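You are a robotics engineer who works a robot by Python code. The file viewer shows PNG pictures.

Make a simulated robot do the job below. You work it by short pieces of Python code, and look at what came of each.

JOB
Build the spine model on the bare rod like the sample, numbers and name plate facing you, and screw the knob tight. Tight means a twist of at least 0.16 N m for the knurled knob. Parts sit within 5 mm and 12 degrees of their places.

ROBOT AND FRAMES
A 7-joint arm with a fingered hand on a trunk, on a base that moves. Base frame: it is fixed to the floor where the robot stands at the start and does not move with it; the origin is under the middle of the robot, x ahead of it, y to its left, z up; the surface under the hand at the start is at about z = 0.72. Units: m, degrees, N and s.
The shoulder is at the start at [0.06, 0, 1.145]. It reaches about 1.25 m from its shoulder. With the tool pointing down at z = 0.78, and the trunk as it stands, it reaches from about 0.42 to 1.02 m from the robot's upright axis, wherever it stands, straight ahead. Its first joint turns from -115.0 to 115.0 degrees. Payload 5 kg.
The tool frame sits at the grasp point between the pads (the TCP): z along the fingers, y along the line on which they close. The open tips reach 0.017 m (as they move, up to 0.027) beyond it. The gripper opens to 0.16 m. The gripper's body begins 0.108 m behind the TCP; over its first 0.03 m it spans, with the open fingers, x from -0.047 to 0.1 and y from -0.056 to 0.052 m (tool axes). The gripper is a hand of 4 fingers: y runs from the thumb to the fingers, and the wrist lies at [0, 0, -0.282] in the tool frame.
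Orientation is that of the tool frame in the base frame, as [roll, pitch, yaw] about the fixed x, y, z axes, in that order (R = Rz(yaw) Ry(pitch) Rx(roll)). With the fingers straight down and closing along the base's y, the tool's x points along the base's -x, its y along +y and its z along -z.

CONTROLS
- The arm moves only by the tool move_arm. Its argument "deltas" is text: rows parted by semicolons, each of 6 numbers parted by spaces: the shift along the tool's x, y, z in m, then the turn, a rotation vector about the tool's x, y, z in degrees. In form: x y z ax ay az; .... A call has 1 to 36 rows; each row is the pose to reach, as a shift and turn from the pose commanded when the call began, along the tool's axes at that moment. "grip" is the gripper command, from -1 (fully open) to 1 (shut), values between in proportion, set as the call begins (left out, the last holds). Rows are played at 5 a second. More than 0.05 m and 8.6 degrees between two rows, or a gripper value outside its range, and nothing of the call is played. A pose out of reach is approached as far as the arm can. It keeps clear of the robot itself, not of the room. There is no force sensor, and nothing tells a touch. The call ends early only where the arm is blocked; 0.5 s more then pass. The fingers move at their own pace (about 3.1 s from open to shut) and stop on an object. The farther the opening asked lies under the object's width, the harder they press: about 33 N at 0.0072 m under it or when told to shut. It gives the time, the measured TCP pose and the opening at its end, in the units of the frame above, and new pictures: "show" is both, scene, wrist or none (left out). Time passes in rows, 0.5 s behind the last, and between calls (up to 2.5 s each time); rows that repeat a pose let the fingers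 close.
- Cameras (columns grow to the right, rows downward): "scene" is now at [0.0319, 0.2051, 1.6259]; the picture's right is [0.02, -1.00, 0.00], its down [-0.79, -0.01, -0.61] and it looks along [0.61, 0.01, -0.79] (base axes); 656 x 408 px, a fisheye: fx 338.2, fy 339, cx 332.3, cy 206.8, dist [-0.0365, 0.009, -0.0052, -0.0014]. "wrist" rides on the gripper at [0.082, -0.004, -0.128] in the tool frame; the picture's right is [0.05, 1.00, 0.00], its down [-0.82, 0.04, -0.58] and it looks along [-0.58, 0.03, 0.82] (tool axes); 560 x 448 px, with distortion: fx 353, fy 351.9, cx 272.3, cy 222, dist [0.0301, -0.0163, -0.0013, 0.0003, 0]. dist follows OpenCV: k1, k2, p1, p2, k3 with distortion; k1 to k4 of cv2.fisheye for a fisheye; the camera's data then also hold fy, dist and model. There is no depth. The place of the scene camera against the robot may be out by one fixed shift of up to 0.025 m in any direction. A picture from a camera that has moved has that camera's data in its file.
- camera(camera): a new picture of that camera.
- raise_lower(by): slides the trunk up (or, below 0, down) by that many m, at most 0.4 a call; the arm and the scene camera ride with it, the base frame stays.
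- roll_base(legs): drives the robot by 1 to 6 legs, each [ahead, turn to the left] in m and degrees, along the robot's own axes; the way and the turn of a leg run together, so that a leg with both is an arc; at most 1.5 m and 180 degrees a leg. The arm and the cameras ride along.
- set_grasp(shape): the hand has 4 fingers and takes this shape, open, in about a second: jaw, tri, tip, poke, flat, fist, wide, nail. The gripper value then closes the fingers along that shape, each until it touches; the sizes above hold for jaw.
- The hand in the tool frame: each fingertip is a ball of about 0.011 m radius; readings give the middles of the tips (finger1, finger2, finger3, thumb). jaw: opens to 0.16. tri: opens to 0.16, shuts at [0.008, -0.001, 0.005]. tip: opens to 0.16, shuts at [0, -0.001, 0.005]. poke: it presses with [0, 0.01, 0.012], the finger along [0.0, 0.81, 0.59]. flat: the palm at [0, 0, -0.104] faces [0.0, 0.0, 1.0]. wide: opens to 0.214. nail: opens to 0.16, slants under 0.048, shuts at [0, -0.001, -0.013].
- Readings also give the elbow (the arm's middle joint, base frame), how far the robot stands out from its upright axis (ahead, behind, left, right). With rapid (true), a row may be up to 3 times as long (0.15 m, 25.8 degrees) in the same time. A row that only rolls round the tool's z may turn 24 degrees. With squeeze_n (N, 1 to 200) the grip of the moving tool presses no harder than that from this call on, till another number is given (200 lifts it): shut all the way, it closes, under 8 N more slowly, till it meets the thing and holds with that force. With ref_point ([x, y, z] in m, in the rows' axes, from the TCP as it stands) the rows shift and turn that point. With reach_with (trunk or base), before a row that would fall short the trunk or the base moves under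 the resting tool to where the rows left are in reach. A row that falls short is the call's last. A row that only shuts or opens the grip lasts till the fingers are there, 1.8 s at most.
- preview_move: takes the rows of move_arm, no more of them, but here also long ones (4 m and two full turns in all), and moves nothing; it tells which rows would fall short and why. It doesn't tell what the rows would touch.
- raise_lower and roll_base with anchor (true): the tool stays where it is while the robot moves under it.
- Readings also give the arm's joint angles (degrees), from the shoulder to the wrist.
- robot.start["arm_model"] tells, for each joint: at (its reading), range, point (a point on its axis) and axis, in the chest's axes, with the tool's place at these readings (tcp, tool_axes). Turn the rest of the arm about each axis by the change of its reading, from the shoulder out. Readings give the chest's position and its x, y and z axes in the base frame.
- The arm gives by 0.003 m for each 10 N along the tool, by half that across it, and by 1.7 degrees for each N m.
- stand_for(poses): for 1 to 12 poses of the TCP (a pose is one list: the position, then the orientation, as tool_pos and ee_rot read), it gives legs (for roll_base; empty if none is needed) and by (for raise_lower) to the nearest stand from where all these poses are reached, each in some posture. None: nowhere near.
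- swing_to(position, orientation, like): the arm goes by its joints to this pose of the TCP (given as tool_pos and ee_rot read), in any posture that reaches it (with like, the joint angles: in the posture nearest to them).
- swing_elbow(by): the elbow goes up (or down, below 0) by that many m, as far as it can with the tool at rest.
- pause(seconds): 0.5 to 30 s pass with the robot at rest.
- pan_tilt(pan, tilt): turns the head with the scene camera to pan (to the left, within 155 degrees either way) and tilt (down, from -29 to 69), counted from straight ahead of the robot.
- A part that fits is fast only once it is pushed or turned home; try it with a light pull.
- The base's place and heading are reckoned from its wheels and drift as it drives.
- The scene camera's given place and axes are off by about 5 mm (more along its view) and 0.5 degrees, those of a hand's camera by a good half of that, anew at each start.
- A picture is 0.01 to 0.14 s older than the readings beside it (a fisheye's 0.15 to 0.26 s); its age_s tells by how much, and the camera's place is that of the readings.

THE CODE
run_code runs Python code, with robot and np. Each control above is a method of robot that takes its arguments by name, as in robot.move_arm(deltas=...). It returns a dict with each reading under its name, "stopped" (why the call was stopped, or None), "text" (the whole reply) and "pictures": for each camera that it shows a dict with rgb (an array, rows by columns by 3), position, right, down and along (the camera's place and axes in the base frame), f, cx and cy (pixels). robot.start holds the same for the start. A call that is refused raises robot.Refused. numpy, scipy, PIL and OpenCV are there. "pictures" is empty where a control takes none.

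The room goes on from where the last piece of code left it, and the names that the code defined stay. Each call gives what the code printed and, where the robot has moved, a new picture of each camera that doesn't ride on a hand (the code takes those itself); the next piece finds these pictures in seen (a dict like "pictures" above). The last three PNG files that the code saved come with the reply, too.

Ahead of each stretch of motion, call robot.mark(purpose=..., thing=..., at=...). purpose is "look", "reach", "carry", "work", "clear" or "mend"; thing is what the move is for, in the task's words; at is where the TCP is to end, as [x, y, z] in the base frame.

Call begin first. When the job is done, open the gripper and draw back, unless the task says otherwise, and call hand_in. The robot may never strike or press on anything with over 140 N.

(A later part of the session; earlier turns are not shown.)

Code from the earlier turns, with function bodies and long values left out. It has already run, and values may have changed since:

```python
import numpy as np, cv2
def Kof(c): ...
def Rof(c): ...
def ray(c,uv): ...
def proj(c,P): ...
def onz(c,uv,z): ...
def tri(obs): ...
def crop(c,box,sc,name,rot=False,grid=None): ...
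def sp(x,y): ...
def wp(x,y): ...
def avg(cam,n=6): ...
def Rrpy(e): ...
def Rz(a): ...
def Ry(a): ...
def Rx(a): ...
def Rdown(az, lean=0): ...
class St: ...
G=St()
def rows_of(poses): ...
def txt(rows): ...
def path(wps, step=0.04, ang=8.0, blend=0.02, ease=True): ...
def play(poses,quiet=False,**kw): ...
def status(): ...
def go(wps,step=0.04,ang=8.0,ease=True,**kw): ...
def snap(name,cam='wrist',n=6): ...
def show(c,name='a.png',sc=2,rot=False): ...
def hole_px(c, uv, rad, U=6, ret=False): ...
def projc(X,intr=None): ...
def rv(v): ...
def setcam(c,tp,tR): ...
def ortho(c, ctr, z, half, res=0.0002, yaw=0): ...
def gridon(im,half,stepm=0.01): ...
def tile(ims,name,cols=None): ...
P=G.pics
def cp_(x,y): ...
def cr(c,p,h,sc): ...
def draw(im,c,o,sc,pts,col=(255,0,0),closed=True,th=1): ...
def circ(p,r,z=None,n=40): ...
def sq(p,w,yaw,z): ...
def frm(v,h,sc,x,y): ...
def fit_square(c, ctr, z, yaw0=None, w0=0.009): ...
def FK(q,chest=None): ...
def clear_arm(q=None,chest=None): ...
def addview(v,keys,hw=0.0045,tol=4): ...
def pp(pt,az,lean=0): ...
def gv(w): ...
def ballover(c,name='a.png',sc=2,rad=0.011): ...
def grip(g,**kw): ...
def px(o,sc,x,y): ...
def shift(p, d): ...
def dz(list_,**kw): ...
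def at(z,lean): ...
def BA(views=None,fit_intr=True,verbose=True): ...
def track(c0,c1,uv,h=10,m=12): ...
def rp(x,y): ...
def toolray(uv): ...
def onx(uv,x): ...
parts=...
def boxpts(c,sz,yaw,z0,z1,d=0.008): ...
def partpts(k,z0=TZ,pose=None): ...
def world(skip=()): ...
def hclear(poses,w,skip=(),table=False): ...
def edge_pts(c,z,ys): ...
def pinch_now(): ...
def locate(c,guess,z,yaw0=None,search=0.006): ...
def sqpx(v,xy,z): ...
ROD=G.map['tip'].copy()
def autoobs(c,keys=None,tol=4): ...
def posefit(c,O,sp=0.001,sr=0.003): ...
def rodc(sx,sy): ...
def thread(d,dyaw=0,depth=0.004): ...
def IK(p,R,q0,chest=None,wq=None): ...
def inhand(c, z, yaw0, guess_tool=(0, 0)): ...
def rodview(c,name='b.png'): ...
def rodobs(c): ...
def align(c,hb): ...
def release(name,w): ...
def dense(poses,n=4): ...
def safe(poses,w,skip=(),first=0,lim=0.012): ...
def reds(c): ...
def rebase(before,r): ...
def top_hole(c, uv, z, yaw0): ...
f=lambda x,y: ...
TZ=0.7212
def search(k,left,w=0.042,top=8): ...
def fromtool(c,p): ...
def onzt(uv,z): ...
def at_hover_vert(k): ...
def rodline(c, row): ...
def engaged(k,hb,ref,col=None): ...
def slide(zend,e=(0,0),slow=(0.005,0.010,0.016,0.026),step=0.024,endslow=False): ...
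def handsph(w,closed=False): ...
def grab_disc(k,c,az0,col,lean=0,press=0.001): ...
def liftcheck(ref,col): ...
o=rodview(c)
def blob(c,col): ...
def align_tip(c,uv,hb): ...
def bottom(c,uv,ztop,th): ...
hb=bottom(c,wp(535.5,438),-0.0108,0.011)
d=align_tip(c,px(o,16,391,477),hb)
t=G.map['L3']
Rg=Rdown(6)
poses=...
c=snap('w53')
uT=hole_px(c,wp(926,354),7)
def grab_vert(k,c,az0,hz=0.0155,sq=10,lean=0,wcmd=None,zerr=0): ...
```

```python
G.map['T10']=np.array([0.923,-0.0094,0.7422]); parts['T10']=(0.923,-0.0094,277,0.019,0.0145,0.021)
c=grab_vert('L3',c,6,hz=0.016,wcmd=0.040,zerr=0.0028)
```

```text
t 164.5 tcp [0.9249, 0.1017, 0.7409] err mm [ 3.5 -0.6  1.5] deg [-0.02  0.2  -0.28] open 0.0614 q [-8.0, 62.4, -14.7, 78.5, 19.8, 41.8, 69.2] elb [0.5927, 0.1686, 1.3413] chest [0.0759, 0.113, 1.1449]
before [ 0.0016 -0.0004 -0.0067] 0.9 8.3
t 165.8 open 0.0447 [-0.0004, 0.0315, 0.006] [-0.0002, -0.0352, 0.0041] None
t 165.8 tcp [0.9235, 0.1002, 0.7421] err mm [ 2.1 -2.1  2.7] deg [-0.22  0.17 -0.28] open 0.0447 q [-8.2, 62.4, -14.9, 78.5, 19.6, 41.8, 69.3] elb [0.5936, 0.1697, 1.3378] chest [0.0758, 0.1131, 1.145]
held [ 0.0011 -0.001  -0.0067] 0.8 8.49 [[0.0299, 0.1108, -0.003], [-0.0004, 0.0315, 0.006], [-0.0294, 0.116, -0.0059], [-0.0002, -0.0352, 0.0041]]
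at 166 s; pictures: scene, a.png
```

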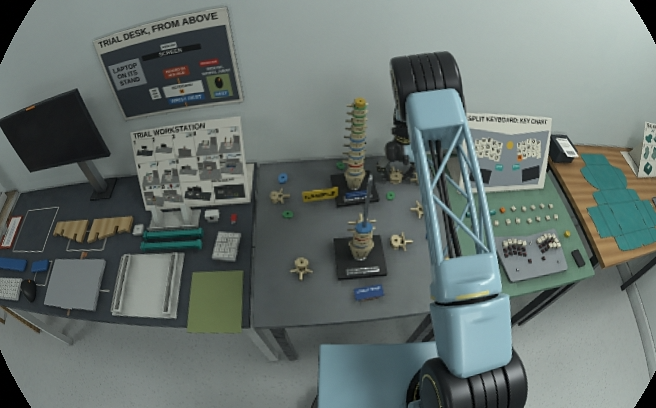

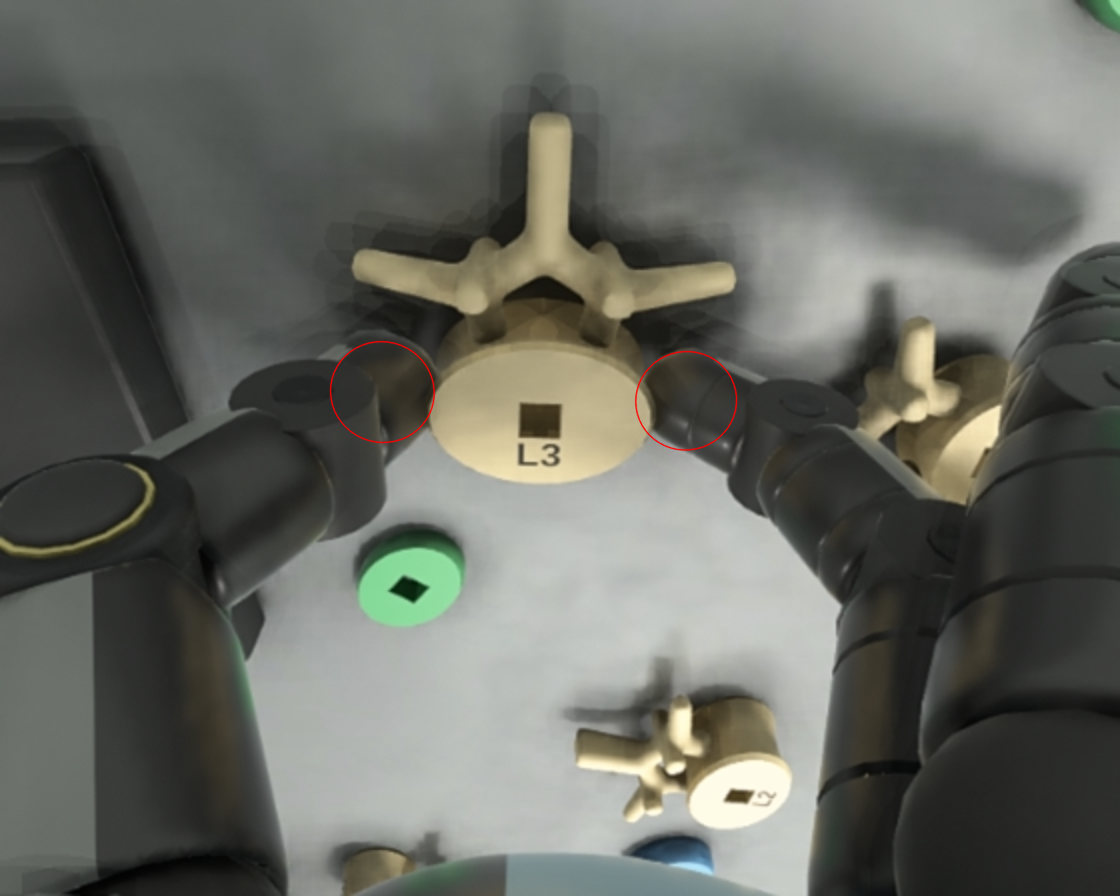

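```python
G.left.discard('L3'); robot.mark(purpose='carry',thing='vertebra L3',at=[0.598,0.243,1.008])
poses=path([(G.p+[0,0,0.07],G.R),([0.80,0.11,1.06],Rdown(5.8)),([0.66,0.19,1.205],Rdown(5.6)),([0.599,0.228,1.205],Rdown(5.6))]); safe(poses,0.046,(),1)
play(poses); c=snap('L3_hov'); ballover(c); o=rodview(c); print([track(P['L3_held'],c,uv,h) for uv,h in(((270,215),16),((274,130),14))],G.last['opening'])
```

```text
clear [(0.017, 'T10'), (0.028, 'wall'), (0.04, 'sample')] rows 18
t 170.0 tcp [0.5991, 0.2274, 1.2049] err mm [ 0.1 -0.6 -0.1] deg [-0.08 -0.21  0.2 ] open 0.0444 q [-32.1, -0.2, -18.3, 115.5, -0.1, 64.5, 98.1] elb [0.1772, 0.1248, 1.6426] chest [0.0758, 0.1131, 1.1449]
pred corners [[518. 462.]
 [335. 456.]]
[(array([-0.23, -0.26]), 0.977), (array([ 0.62, -4.15]), 0.746)] 0.0444
at 170 s; pictures: scene, a.png, b.png
```

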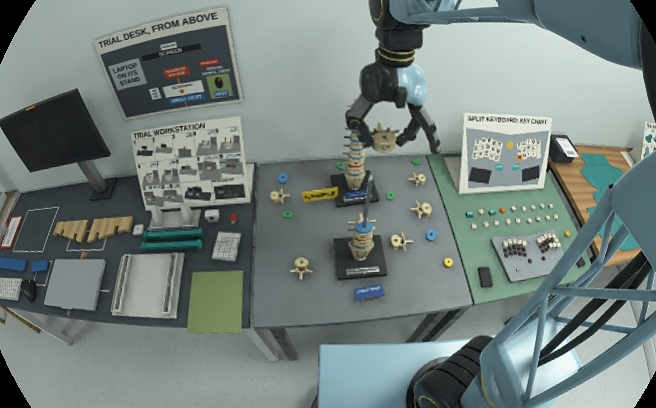

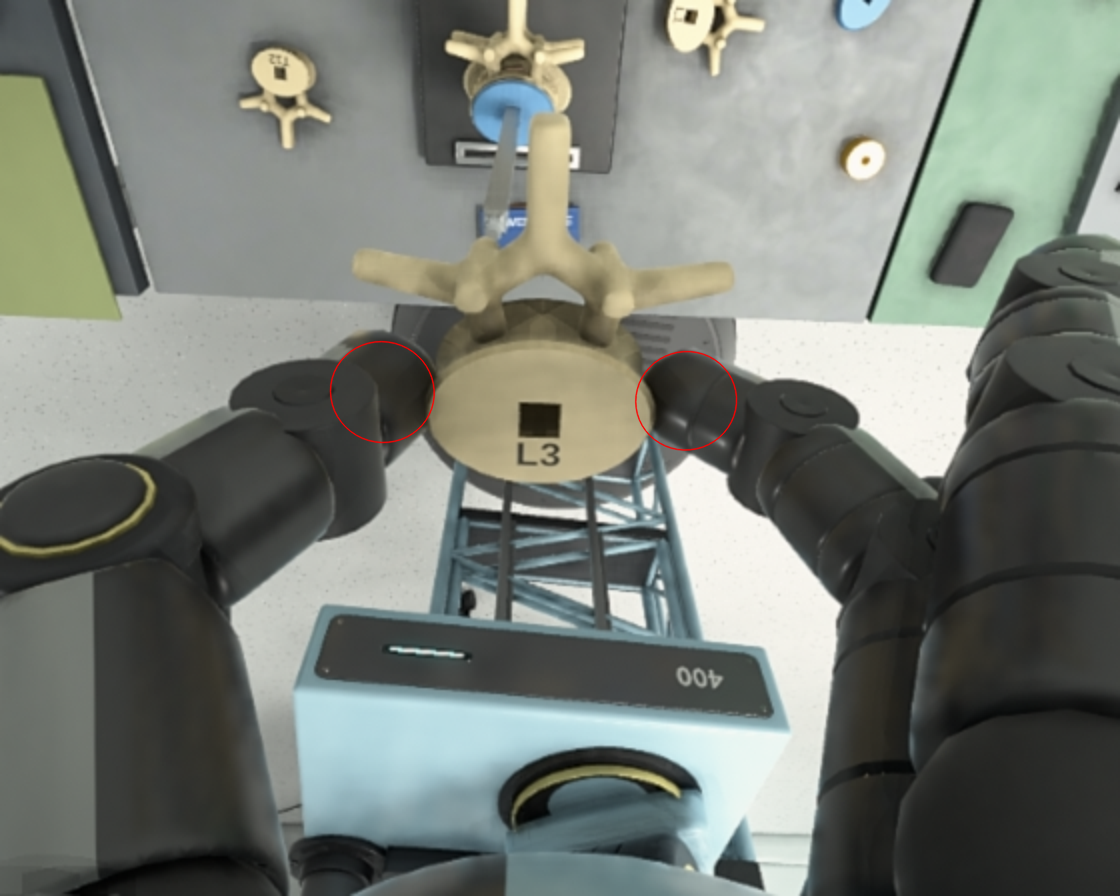

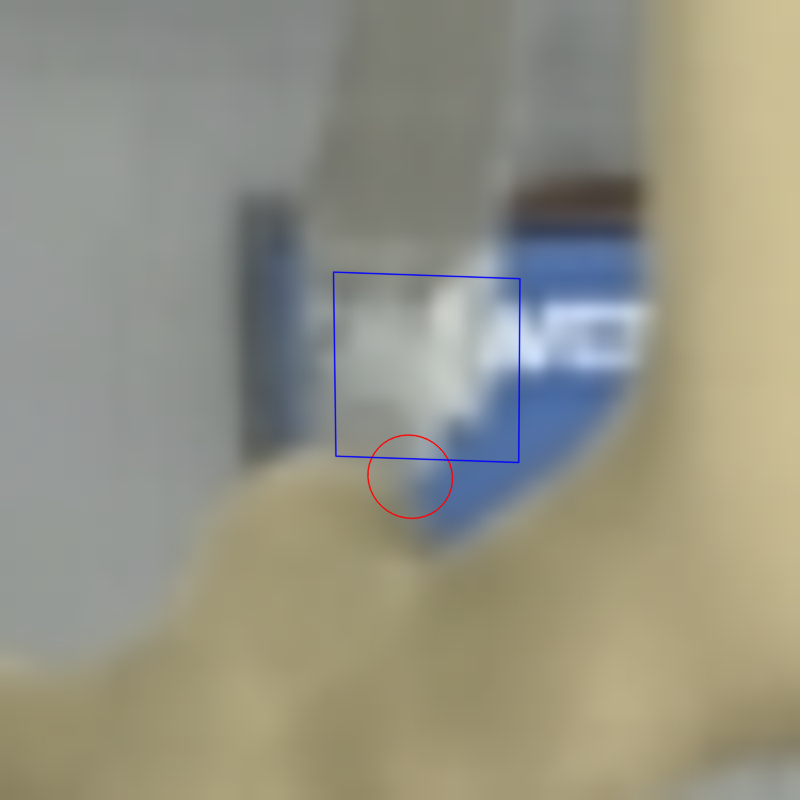

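```python
hb=np.array([0.0009,-0.0011,0.0195])
d=align_tip(c,px(o,16,380,443),hb)
def thread_far(d,depth=0.004):
    L=-d[2]+depth; return play([(G.p+[d[0]*f,d[1]*f,-z],G.R) for f,z in((0.5,0.12*L),(1,0.35*L),(1,0.62*L),(1,L-0.014),(1,L-0.006),(1,L))])
thread_far(d)
c=snap('L3_eng'); posefit(c,autoobs(c),sp=np.array([0.002,0.002,0.001])); print(ROD-fromtool(c,hb),track(P['L3_hov'],c,(270,215),16)); ballover(c)
```

```text
pose err mm [-1.41 -1.12  0.42] deg [-0.15 -0.27  0.36] {'knob': 0.1, 'T12': 0.0, 'tip': 0.1}
to tip [-0.0007  0.0156 -0.0835]
t 171.7 tcp [0.5991, 0.243, 1.1181] err mm [ 0.8 -0.6  0.6] deg [0.  0.  0.3] open 0.0444 q [-31.9, 5.1, -17.2, 121.6, 1.9, 53.6, 97.8] elb [0.2143, 0.1469, 1.6393] chest [0.0757, 0.1131, 1.1449]
pose err mm [-0.25 -1.09  1.32] deg [-0.06  0.02  0.34] {'knob': 0.1, 'L1': 0.1, 'T12': 0.2}
[-0.0011 -0.0001  0.0031] (array([ 0.03, -0.03]), 0.999)
at 172 s; pictures: scene, a.png
```

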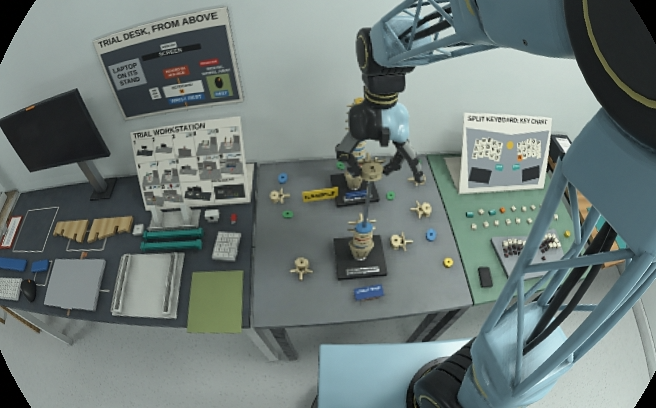

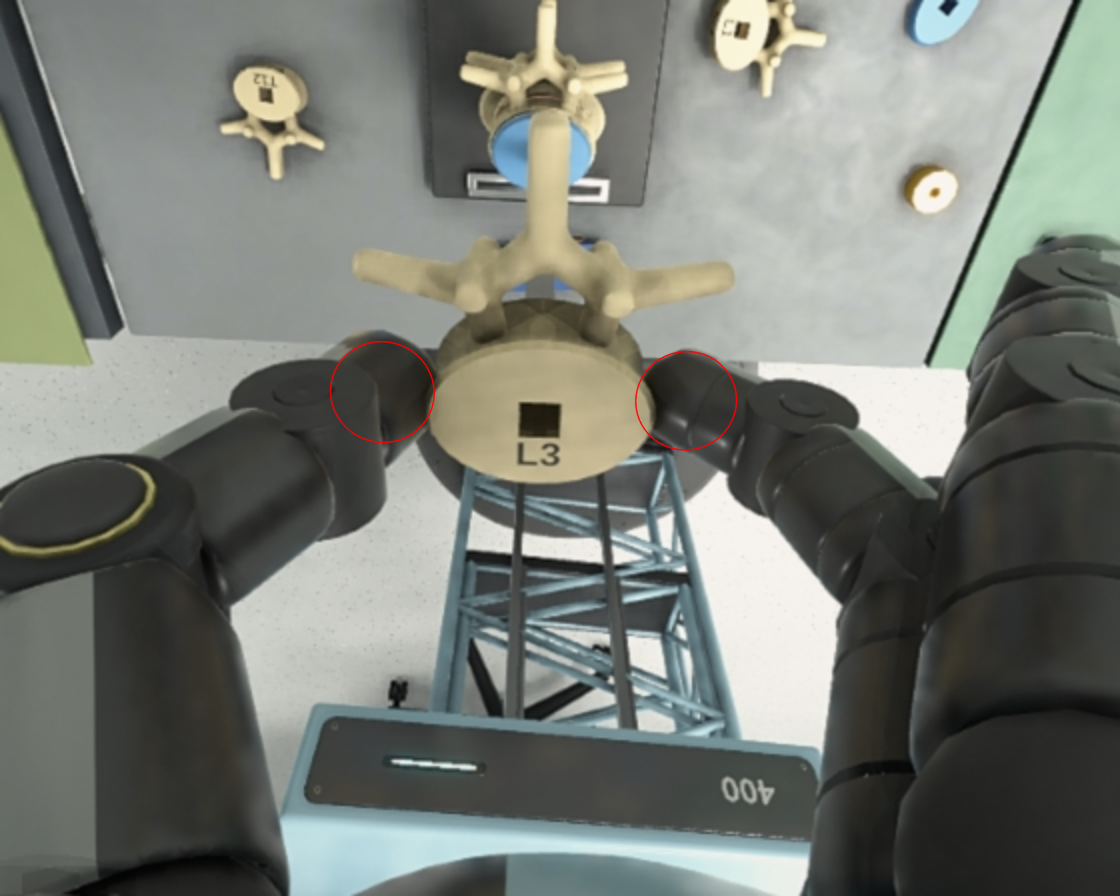

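```python
slide(1.008,(-0.0004,0))
c=snap('tmp',n=3); print(track(P['L3_hov'],c,(274,140),14)); show(c,'b.png',1.5)
robot.mark(purpose='clear',thing='vertebra L3',at=[0.598,0.243,1.008])
G.last=robot.set_grasp(shape='nail'); G.stack=0.9255; G.nail=True
t=G.map['bR']; Rg=Rdown(-22)
poses=path([(G.p+[0.075,0.0,0.02],Rdown(3)),([0.685,0.08,0.96],Rdown(-15)),([t[0],t[1],0.84],Rg),([t[0],t[1],0.762],Rg)])
safe(poses[:6],0.15,('bR',),1); safe(poses,0.06,('bR',),6)
robot.mark(purpose='reach',thing='blue disc',at=[0.682,0.004,0.721])
play(poses,grip=gv(0.044)); print(clear_arm())
c=snap('w55'); ballover(c); print(locate(c,t,0.7323,-22),t,c['tips'])
```

```text
t 173.9 tcp [0.5993, 0.2441, 1.0085] err mm [1.4 0.5 0.5] deg [-0.01  0.1  -0.3 ] open 0.0447 q [-30.1, 14.0, -16.0, 127.4, 6.1, 39.3, 94.5] elb [0.279, 0.184, 1.6175] chest [0.0759, 0.1131, 1.1449]
(array([-5.37, -0.41]), 0.858)
clear [(0.021, 'rod'), (0.063, 'stack'), (0.085, 'sample')] rows 6
clear [(0.033, 'L2'), (0.043, 'L1'), (0.056, 'knob')] rows 14
t 178.2 tcp [0.6815, 0.0052, 0.7632] err mm [-0.3  1.5  1.2] deg [-0.  0. -0.] open 0.0422 q [1.0, 45.2, -12.3, 118.6, 28.1, 18.8, 75.5] elb [0.5198, 0.0978, 1.4678] chest [0.0758, 0.113, 1.1452]
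{'rod': 0.166, 'sample': 0.238}
(array([0.684 , 0.0028, 0.7323]), np.float64(-22.91960123750017), np.float64(8.487392731051266)) [0.6818 0.0037 0.7324] [[0.0296, 0.1224, -0.0116], [-0.0003, 0.0322, -0.0126], [-0.0298, 0.1231, -0.0136], [0.0001, -0.0352, -0.0134]]
at 178 s; pictures: scene, b.png, a.png
```

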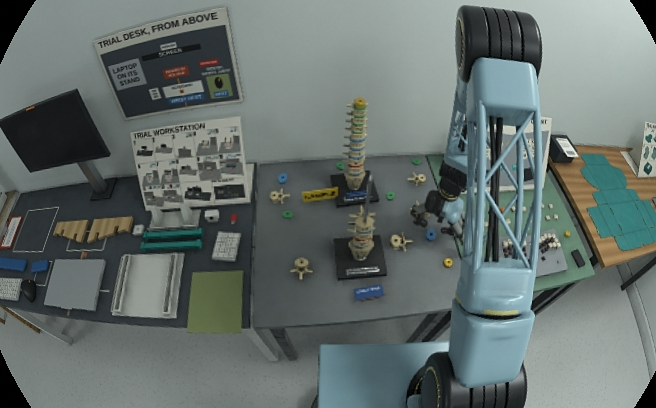

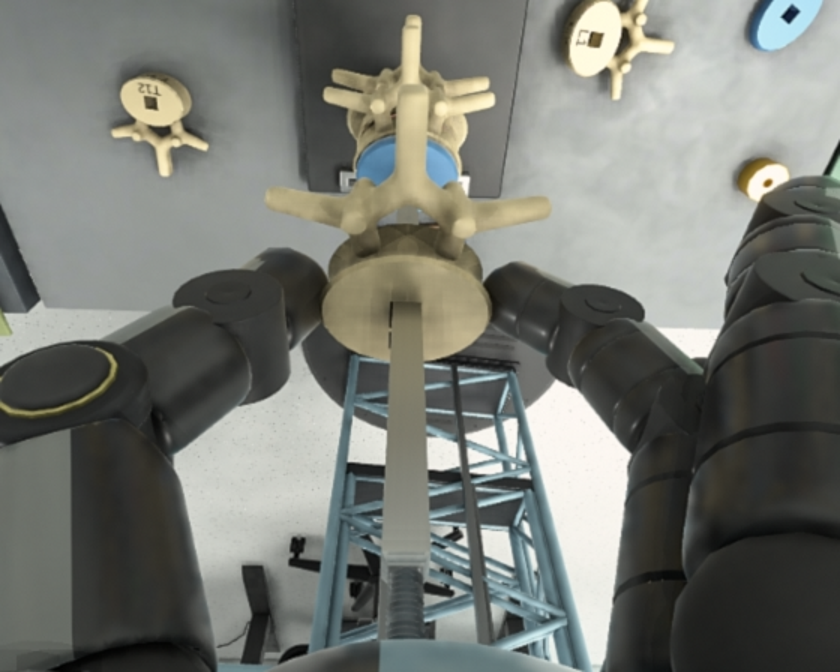

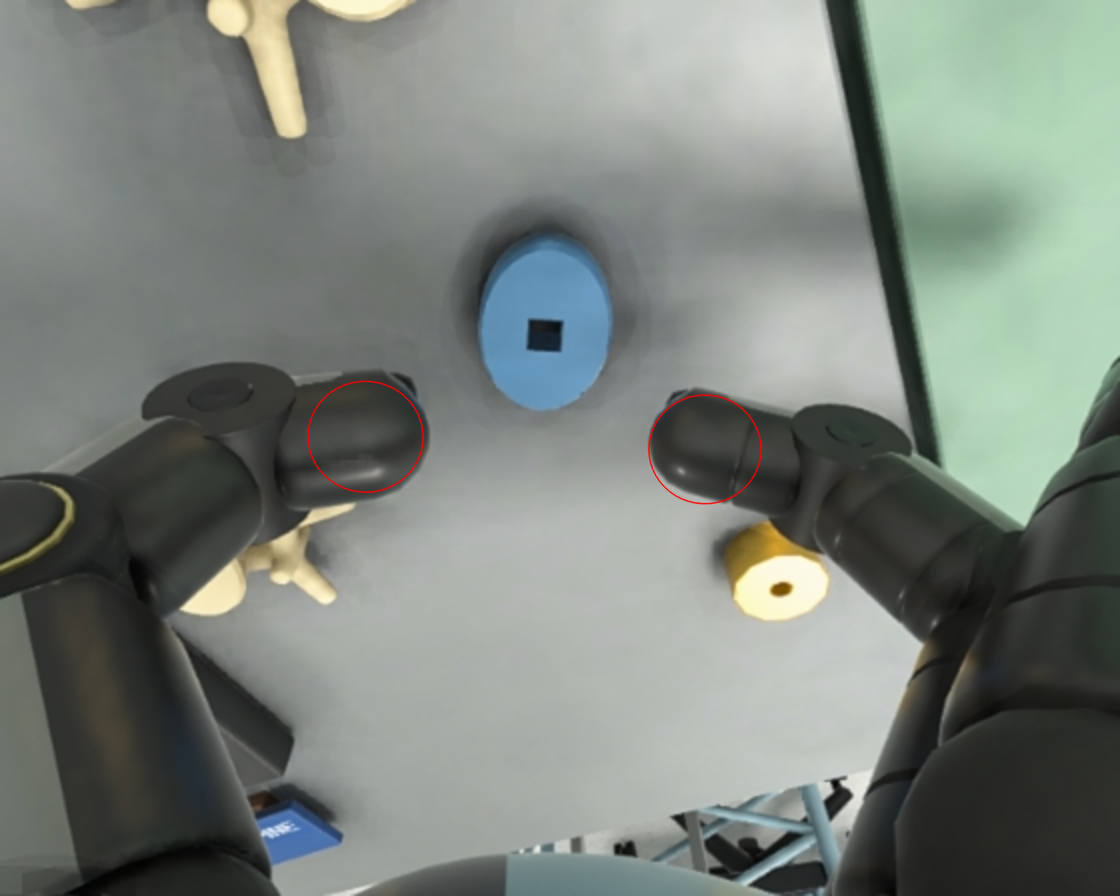

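```python
c=grab_disc('bR',c,-22,'b',0,press=0.0012)
```

```text
t 180.1 tcp [0.6843, 0.0026, 0.7211] err mm [2.  1.3 1.1] deg [ 0.01 -0.22 -0.08] open 0.0421 q [3.1, 49.8, -10.0, 116.9, 29.8, 15.5, 74.6] elb [0.5436, 0.0871, 1.4336] chest [0.0759, 0.1131, 1.1452]
before [-0.0004 -0.0012 -0.0122] 0.5 8.43 [[0.0296, 0.1224, -0.0116], [-0.0003, 0.0322, -0.0126], [-0.0298, 0.1231, -0.0136], [0.0001, -0.0352, -0.0134]]
t 181.2 open 0.0314 [-0.0004, 0.0247, -0.0127] [-0.0002, -0.0298, -0.014] None
t 181.2 tcp [0.6842, 0.0024, 0.721] err mm [1.9 1.1 1. ] deg [ 0.05 -0.13 -0.08] open 0.0314 q [3.1, 49.8, -10.0, 116.9, 29.8, 15.5, 74.6] elb [0.5436, 0.0871, 1.4336] chest [0.0759, 0.113, 1.1452]
held [-0.0011 -0.0019 -0.0122] -0.8 8.46
at 181 s; pictures: scene, a.png
```

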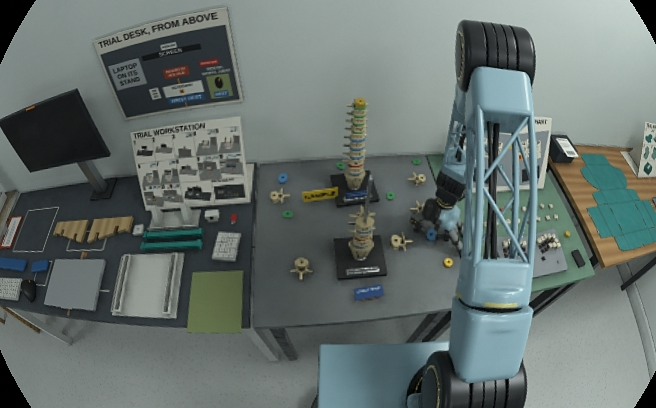

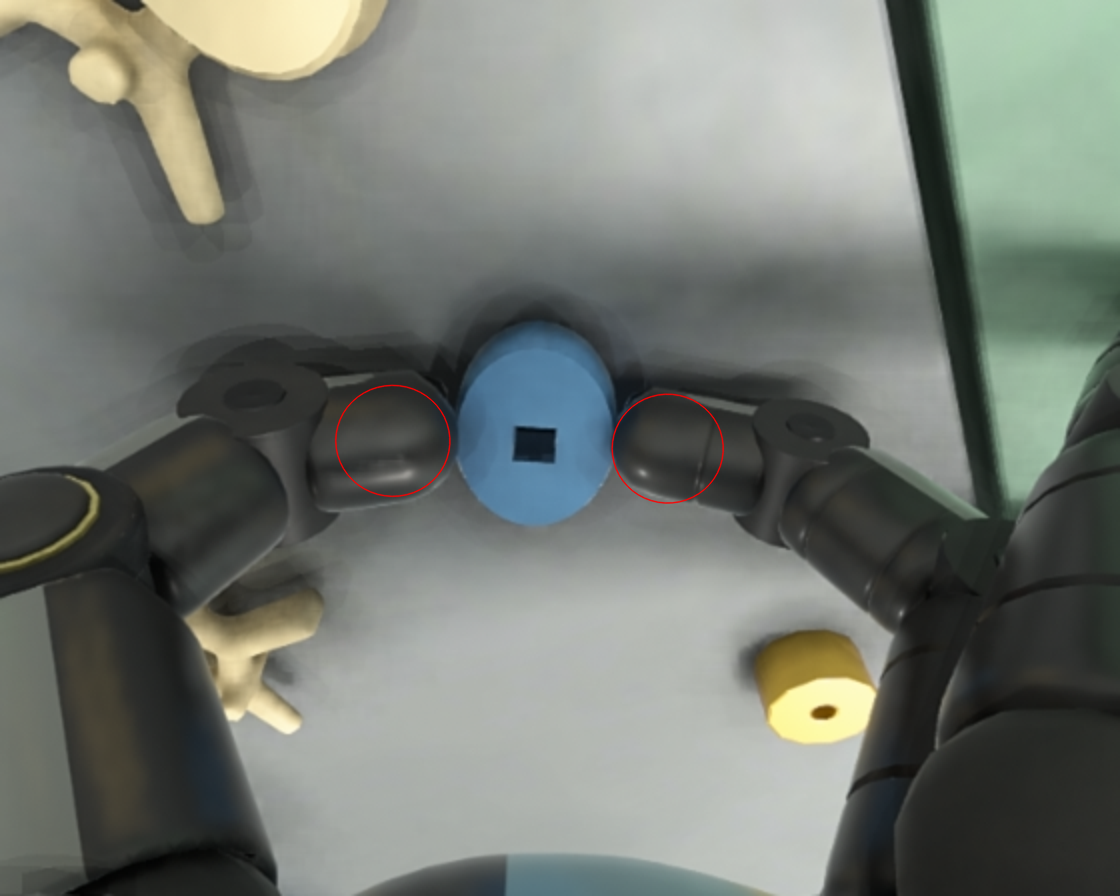

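```python
def liftcheck(ref,col,sq=3.5):
    dz([0,0,-0.006,-0.015,-0.028],quiet=True,squeeze_n=sq); c=snap('lift',n=3); d=blob(c,col)-blob(ref,col); print('lift',d,G.last['opening'])
    if np.abs(d[:2]).max()>2.5 or abs(d[2])>5: ballover(c); raise RuntimeError('slipped')
G.left.discard('bR'); robot.mark(purpose='carry',thing='blue disc',at=[0.598,0.243,1.008])
liftcheck(P['bR_held'],'b')
HOVD=np.array([0.599,0.2445,1.163])
poses=path([(G.p+[0,0.005,0.10],Rdown(-10)),([0.65,0.10,1.12],Rdown(55)),([0.615,0.2,1.17],Rdown(85)),(HOVD,Rdown(97.2))]); safe(poses,0.033)
play(poses,squeeze_n=3); c=snap('bR_hov'); ballover(c); o=rodview(c); print(blob(c,'b')-blob(P['bR_held'],'b'))
```

```text
lift [ 0.65 -1.51 -0.29] 0.0292
clear [(0.033, 'L2'), (0.041, 'L1'), (0.051, 'knob')] rows 18
t 186.8 tcp [0.5976, 0.2466, 1.1624] err mm [-1.4  2.1 -0.6] deg [ 0.01 -0.1   0.  ] open 0.0298 q [-13.0, 2.2, 3.1, 118.5, -0.2, 59.1, 9.1] elb [0.1944, 0.129, 1.6419] chest [0.0759, 0.1132, 1.1452]
pred corners [[303. 444.]
 [313. 241.]]
[ 0.36 -0.87 -1.12]
at 187 s; pictures: scene, a.png, b.png
```

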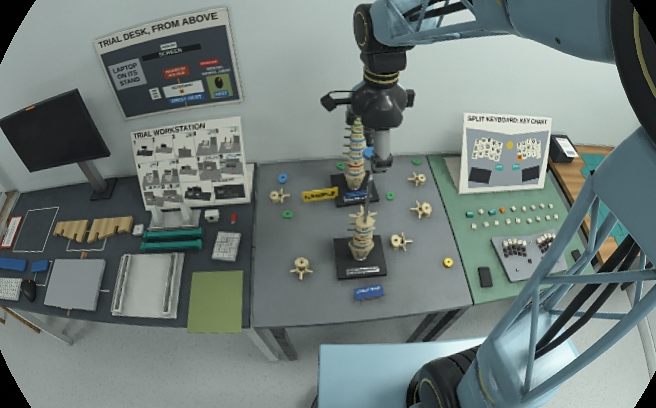

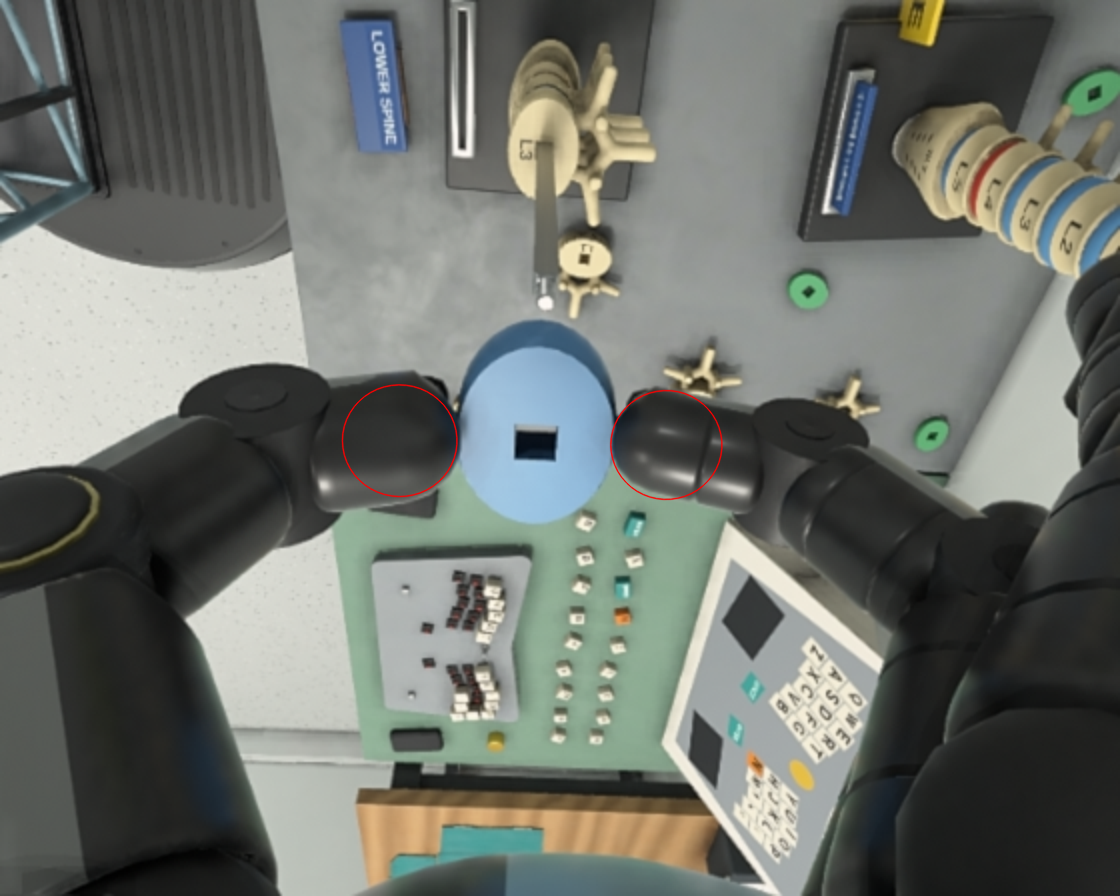

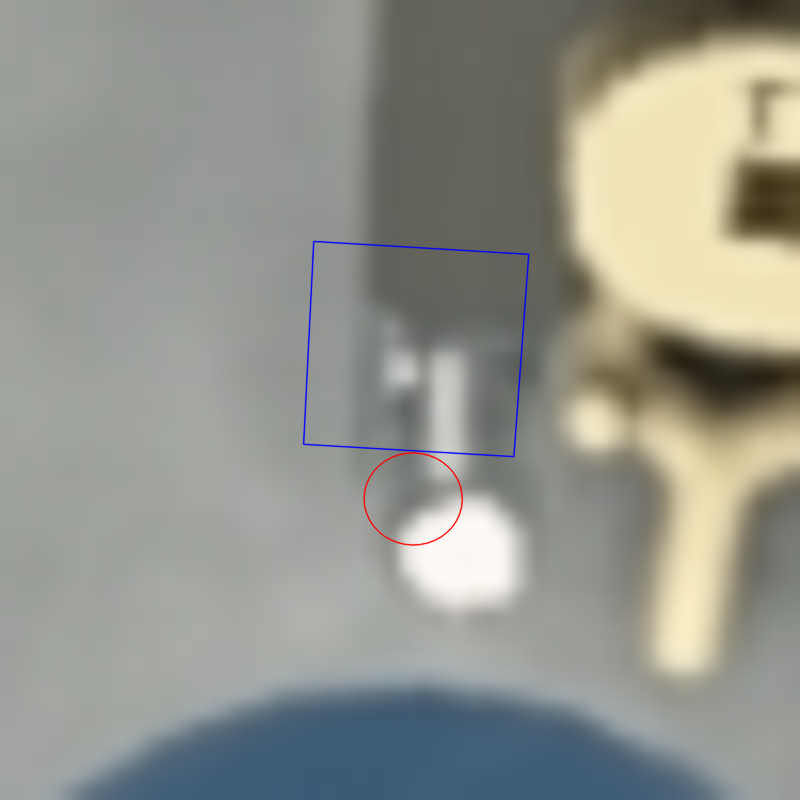

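```python
def brighttip(c):
    setcam(c,c['cp'],c['cR']); u=proj(c,ROD)[0]; x0,y0=int(u[0])-8,int(u[1])-8; g=c['rgb'][y0:y0+18,x0:x0+18].min(2).astype(np.float32)
    s=cv2.GaussianBlur(g,(0,0),1.8); j,i=np.unravel_index(s.argmax(),s.shape); yy,xx=np.mgrid[:18,:18]
    w=np.clip(g-205,0,None)*(np.hypot(xx-i,yy-j)<4.5); print('tip brightness',s.max().round()); return np.array([(w*xx).sum()/w.sum()+x0,(w*yy).sum()/w.sum()+y0])
def blend(c,d):
    err=(c['ep']-c['cp']); d=d.copy(); d[:2]+=0.4*(err[:2]-[-0.0004,0.0002]); return d
hb=bottom(c,wp(535.5,443),-0.0103,0.011)
d=blend(c,align_tip(c,brighttip(c),hb)); print(d)
thread_far(d); e=engaged('bR',hb,P['bR_hov'],'b'); crop(P['bR_eng'],(200,130,340,290),5,'a.png')
```

```text
hole bottom in tool [-0.0021 -0.0016  0.0007]
tip brightness 225.0
pose err mm [-2.29  2.05  0.36] deg [-0.11 -0.19 -0.02] {'gF': 0.2, 'L1': 0.2, 'gM': 0.1, 'tip': 0.0}
to tip [ 0.0024 -0.0007 -0.0602]
[ 0.0017  0.     -0.0602]
t 188.5 tcp [0.6014, 0.2456, 1.1003] err mm [0.7 1.1 1.5] deg [ 0.3   0.04 -0.2 ] open 0.0298 q [-12.8, 6.4, 3.0, 122.6, -0.1, 50.9, 8.8] elb [0.2291, 0.139, 1.6388] chest [0.0758, 0.1131, 1.1452]
pose err mm [-0.17  0.85  0.29] deg [ 0.01 -0.08 -0.02] {'gF': 0.0, 'L1': 0.2, 'gM': 0.2}
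engaged: offset mm [-1.2  0.5  4.1] lat 0.19 shift px [-0.08  0.03]
at 188 s; pictures: scene, a.png
```

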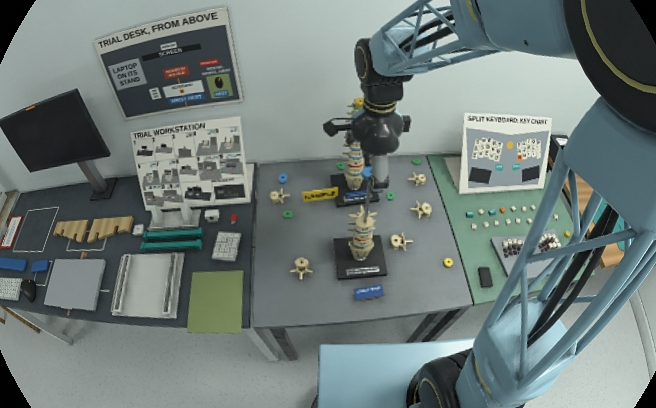

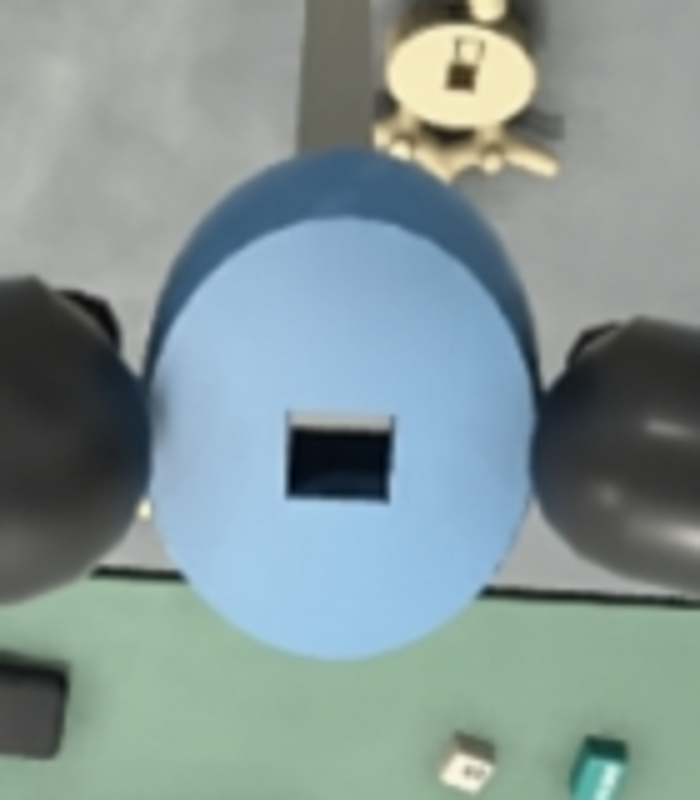

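```python
play([(G.p+[-0.001,0.0009,-0.003],G.R),(G.p+[-0.001,0.0009,-0.006],G.R)])
c=snap('tmp',n=3); print(blob(c,'b')-blob(P['bR_hov'],'b')); crop(c,(200,130,340,290),5,'a.png')
```

```text
t 189.3 tcp [0.6007, 0.2467, 1.0935] err mm [1.  1.3 0.7] deg [ 0.31 -0.06 -0.1 ] open 0.0293 q [-12.9, 6.7, 3.1, 123.0, -0.2, 50.2, 9.1] elb [0.2359, 0.1419, 1.6367] chest [0.0758, 0.1131, 1.1452]
[ 0.34 -0.39 -0.46]
at 189 s; pictures: scene, a.png
```

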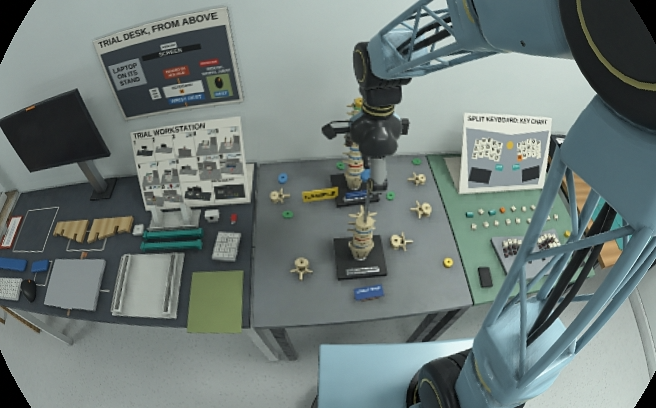

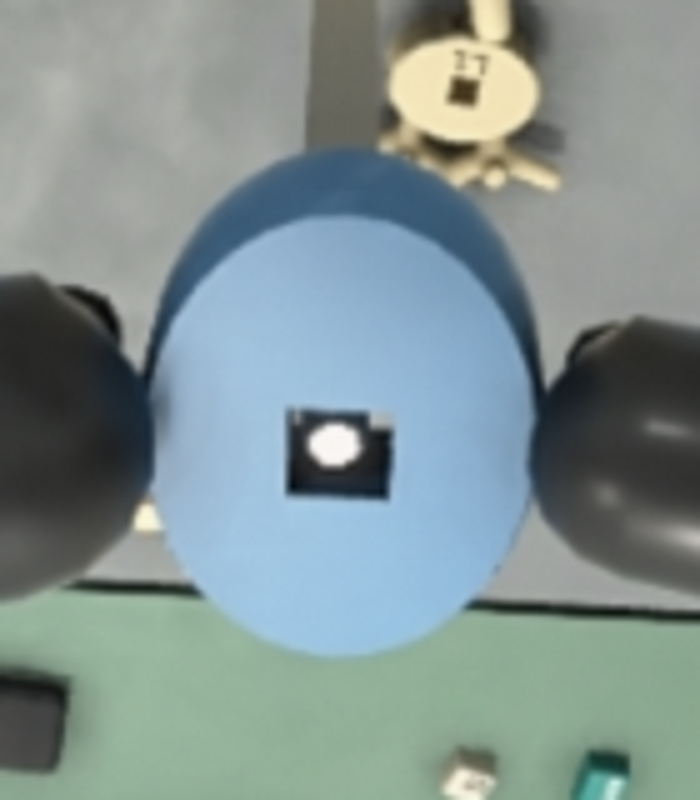

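```python
slide(1.008,(-0.0003,0),slow=(0.004,0.010,0.02))
robot.mark(purpose='clear',thing='blue disc',at=[0.598,0.245,1.008])
G.last=robot.set_grasp(shape='tip'); G.stack=0.9365; G.nail=False
c=snap('w56'); show(c,'b.png',1.5)
t=G.map['L2']; Rg=Rdown(90)
poses=path([(G.p+[0.01,-0.075,0.04],Rdown(95)),([0.68,0.06,1.02],Rg),([t[0],t[1],0.87],Rg),([t[0],t[1],0.79],Rg)])
safe(poses[:8],0.15,('L2',),1); safe(poses,0.062,('L2',),8)
print(hclear([pp([t[0],t[1],TZ+0.016],90)],0.06,('L2',)))
robot.mark(purpose='reach',thing='vertebra L2',at=[0.78,0.008,0.743])
play(poses,grip=gv(0.062)); print(clear_arm())
c=snap('w57'); ballover(c); print(locate(c,t,t[2],90),t); posefit(c,autoobs(c,tol=6),sp=0.003)
```

```text
t 191.3 tcp [0.6018, 0.2468, 1.0078] err mm [ 2.4  1.4 -0.2] deg [ 0.31 -0.06 -0.2 ] open 0.0288 q [-13.1, 13.7, 3.0, 127.3, -0.8, 38.9, 9.7] elb [0.2901, 0.1517, 1.6185] chest [0.0759, 0.1131, 1.1451]
clear [(0.024, 'rod'), (0.079, 'stack'), (0.11, 'sample')] rows 8
clear [(0.049, 'T10'), (0.095, 'boardR'), (0.099, 'L1')] rows 14
[(0.003, 'T10'), (0.08, 'gM'), (0.083, 'L1')]
t 195.5 tcp [0.7816, 0.0081, 0.7908] err mm [ 2.  -0.1  0.8] deg [0.2 0.  0.1] open 0.0621 q [7.6, 46.9, -2.3, 104.3, 3.9, 28.9, -12.7] elb [0.5285, 0.0594, 1.4573] chest [0.0759, 0.1129, 1.1452]
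{'rod': 0.199, 'sample': 0.185}
(array([0.7787, 0.0091, 0.7458]), np.float64(90.10618015765283), np.float64(8.360261869708179)) [0.7796 0.0082 0.7458]
pose err mm [ 0.94 -0.74  0.35] deg [-0. -0.  0.] {'L2': 0.0}
at 196 s; pictures: scene, b.png, a.png
```

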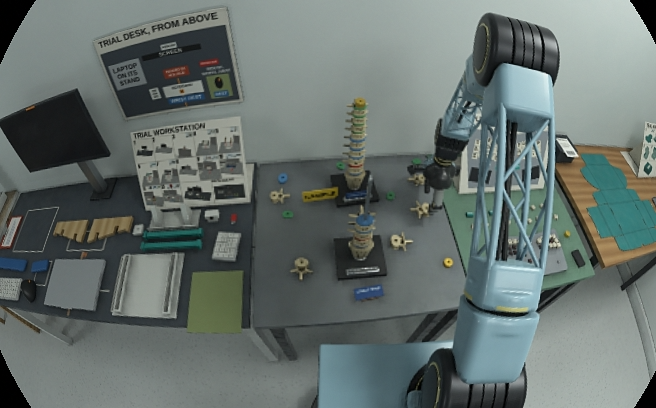

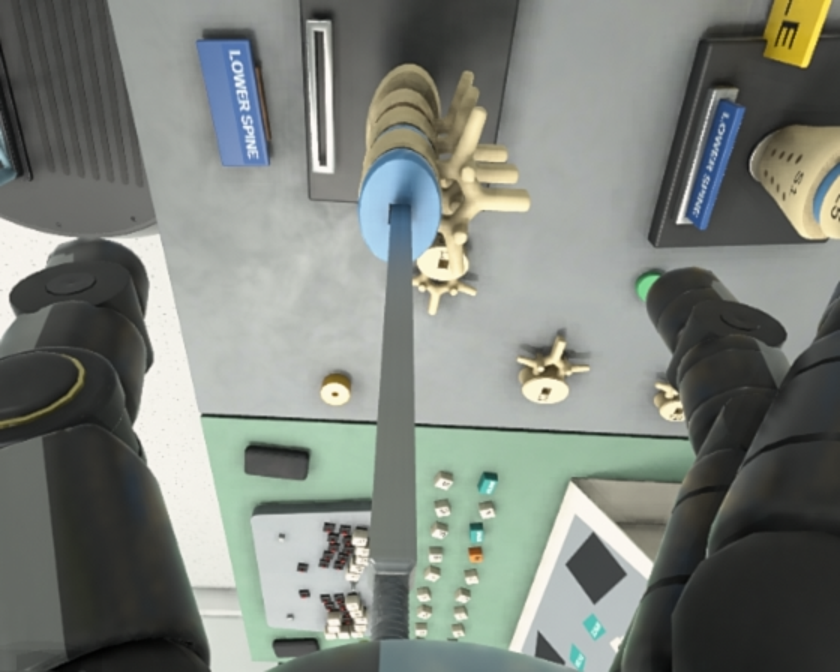

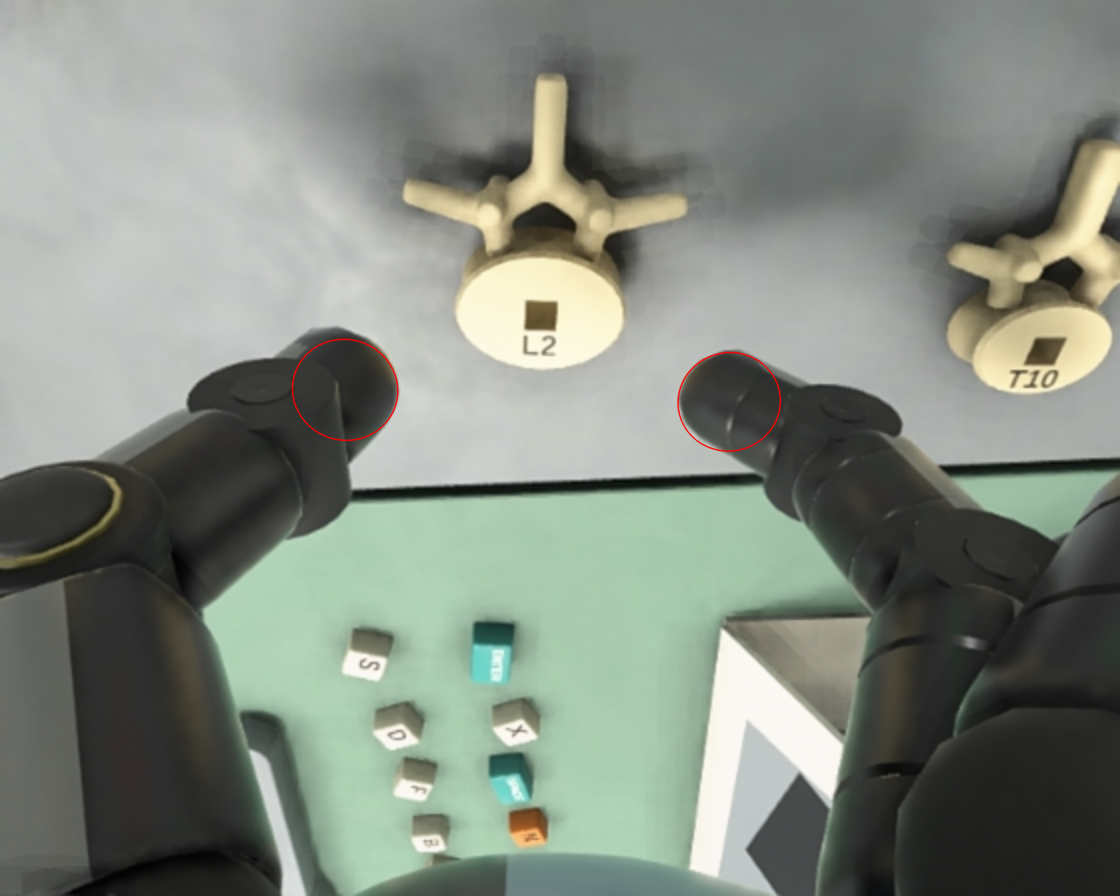

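```python
c=grab_vert('L2',c,90,hz=0.016,wcmd=0.038,zerr=0.0005)
G.left.discard('L2'); robot.mark(purpose='carry',thing='vertebra L2',at=[0.598,0.243,1.008])
assert 0.04<G.last['opening']<0.047
az=6.3-G.dy
poses=path([(G.p+[0,0,0.07],G.R),([0.72,0.07,1.07],Rdown(40)),([0.63,0.19,1.212],Rdown(az+5)),([0.599,0.231,1.212],Rdown(az))]); safe(poses,0.044,(),2)
play(poses); c=snap('L2_hov'); ballover(c); o=rodview(c); print([track(P['L2_held'],c,uv,h) for uv,h in(((270,215),16),)],G.last['opening'])
```

```text
t 196.9 tcp [0.7811, 0.0076, 0.7427] err mm [ 2. -1.  1.] deg [ 0.2  -0.1  -0.01] open 0.0621 q [7.8, 51.6, -1.9, 103.3, 4.0, 25.1, -12.7] elb [0.5503, 0.0539, 1.4236] chest [0.0758, 0.113, 1.1452]
before [-0.0003 -0.0004 -0.0034] -0.1 8.48
t 198.4 open 0.0425 [-0.0004, 0.0303, 0.0062] [0.0004, -0.0335, 0.0051] None
t 198.4 tcp [0.7801, 0.0096, 0.7407] err mm [ 1.  1. -1.] deg [ 0.2  -0.1  -0.01] open 0.0425 q [7.9, 51.6, -1.9, 103.2, 4.0, 25.1, -12.8] elb [0.5511, 0.0533, 1.4238] chest [0.0759, 0.113, 1.1451]
held [-0.0008 -0.0004 -0.0034] -0.4 8.52 [[0.0306, 0.1073, -0.001], [-0.0004, 0.0303, 0.0062], [-0.0297, 0.1098, -0.0042], [0.0004, -0.0335, 0.0051]]
clear [(0.058, 'T10'), (0.083, 'rod'), (0.091, 'boardR')] rows 17
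t 202.8 tcp [0.6005, 0.2332, 1.2128] err mm [1.5 2.2 0.8] deg [-0.02  0.2   0.08] open 0.0418 q [-29.1, -0.1, -14.9, 114.4, 0.1, 65.8, 97.3] elb [0.1773, 0.1257, 1.6458] chest [0.0758, 0.1131, 1.1451]
pred corners [[509. 463.]
 [330. 453.]]
[(array([0.06, 0.02]), 0.991)] 0.0418
at 203 s; pictures: scene, a.png, b.png
```

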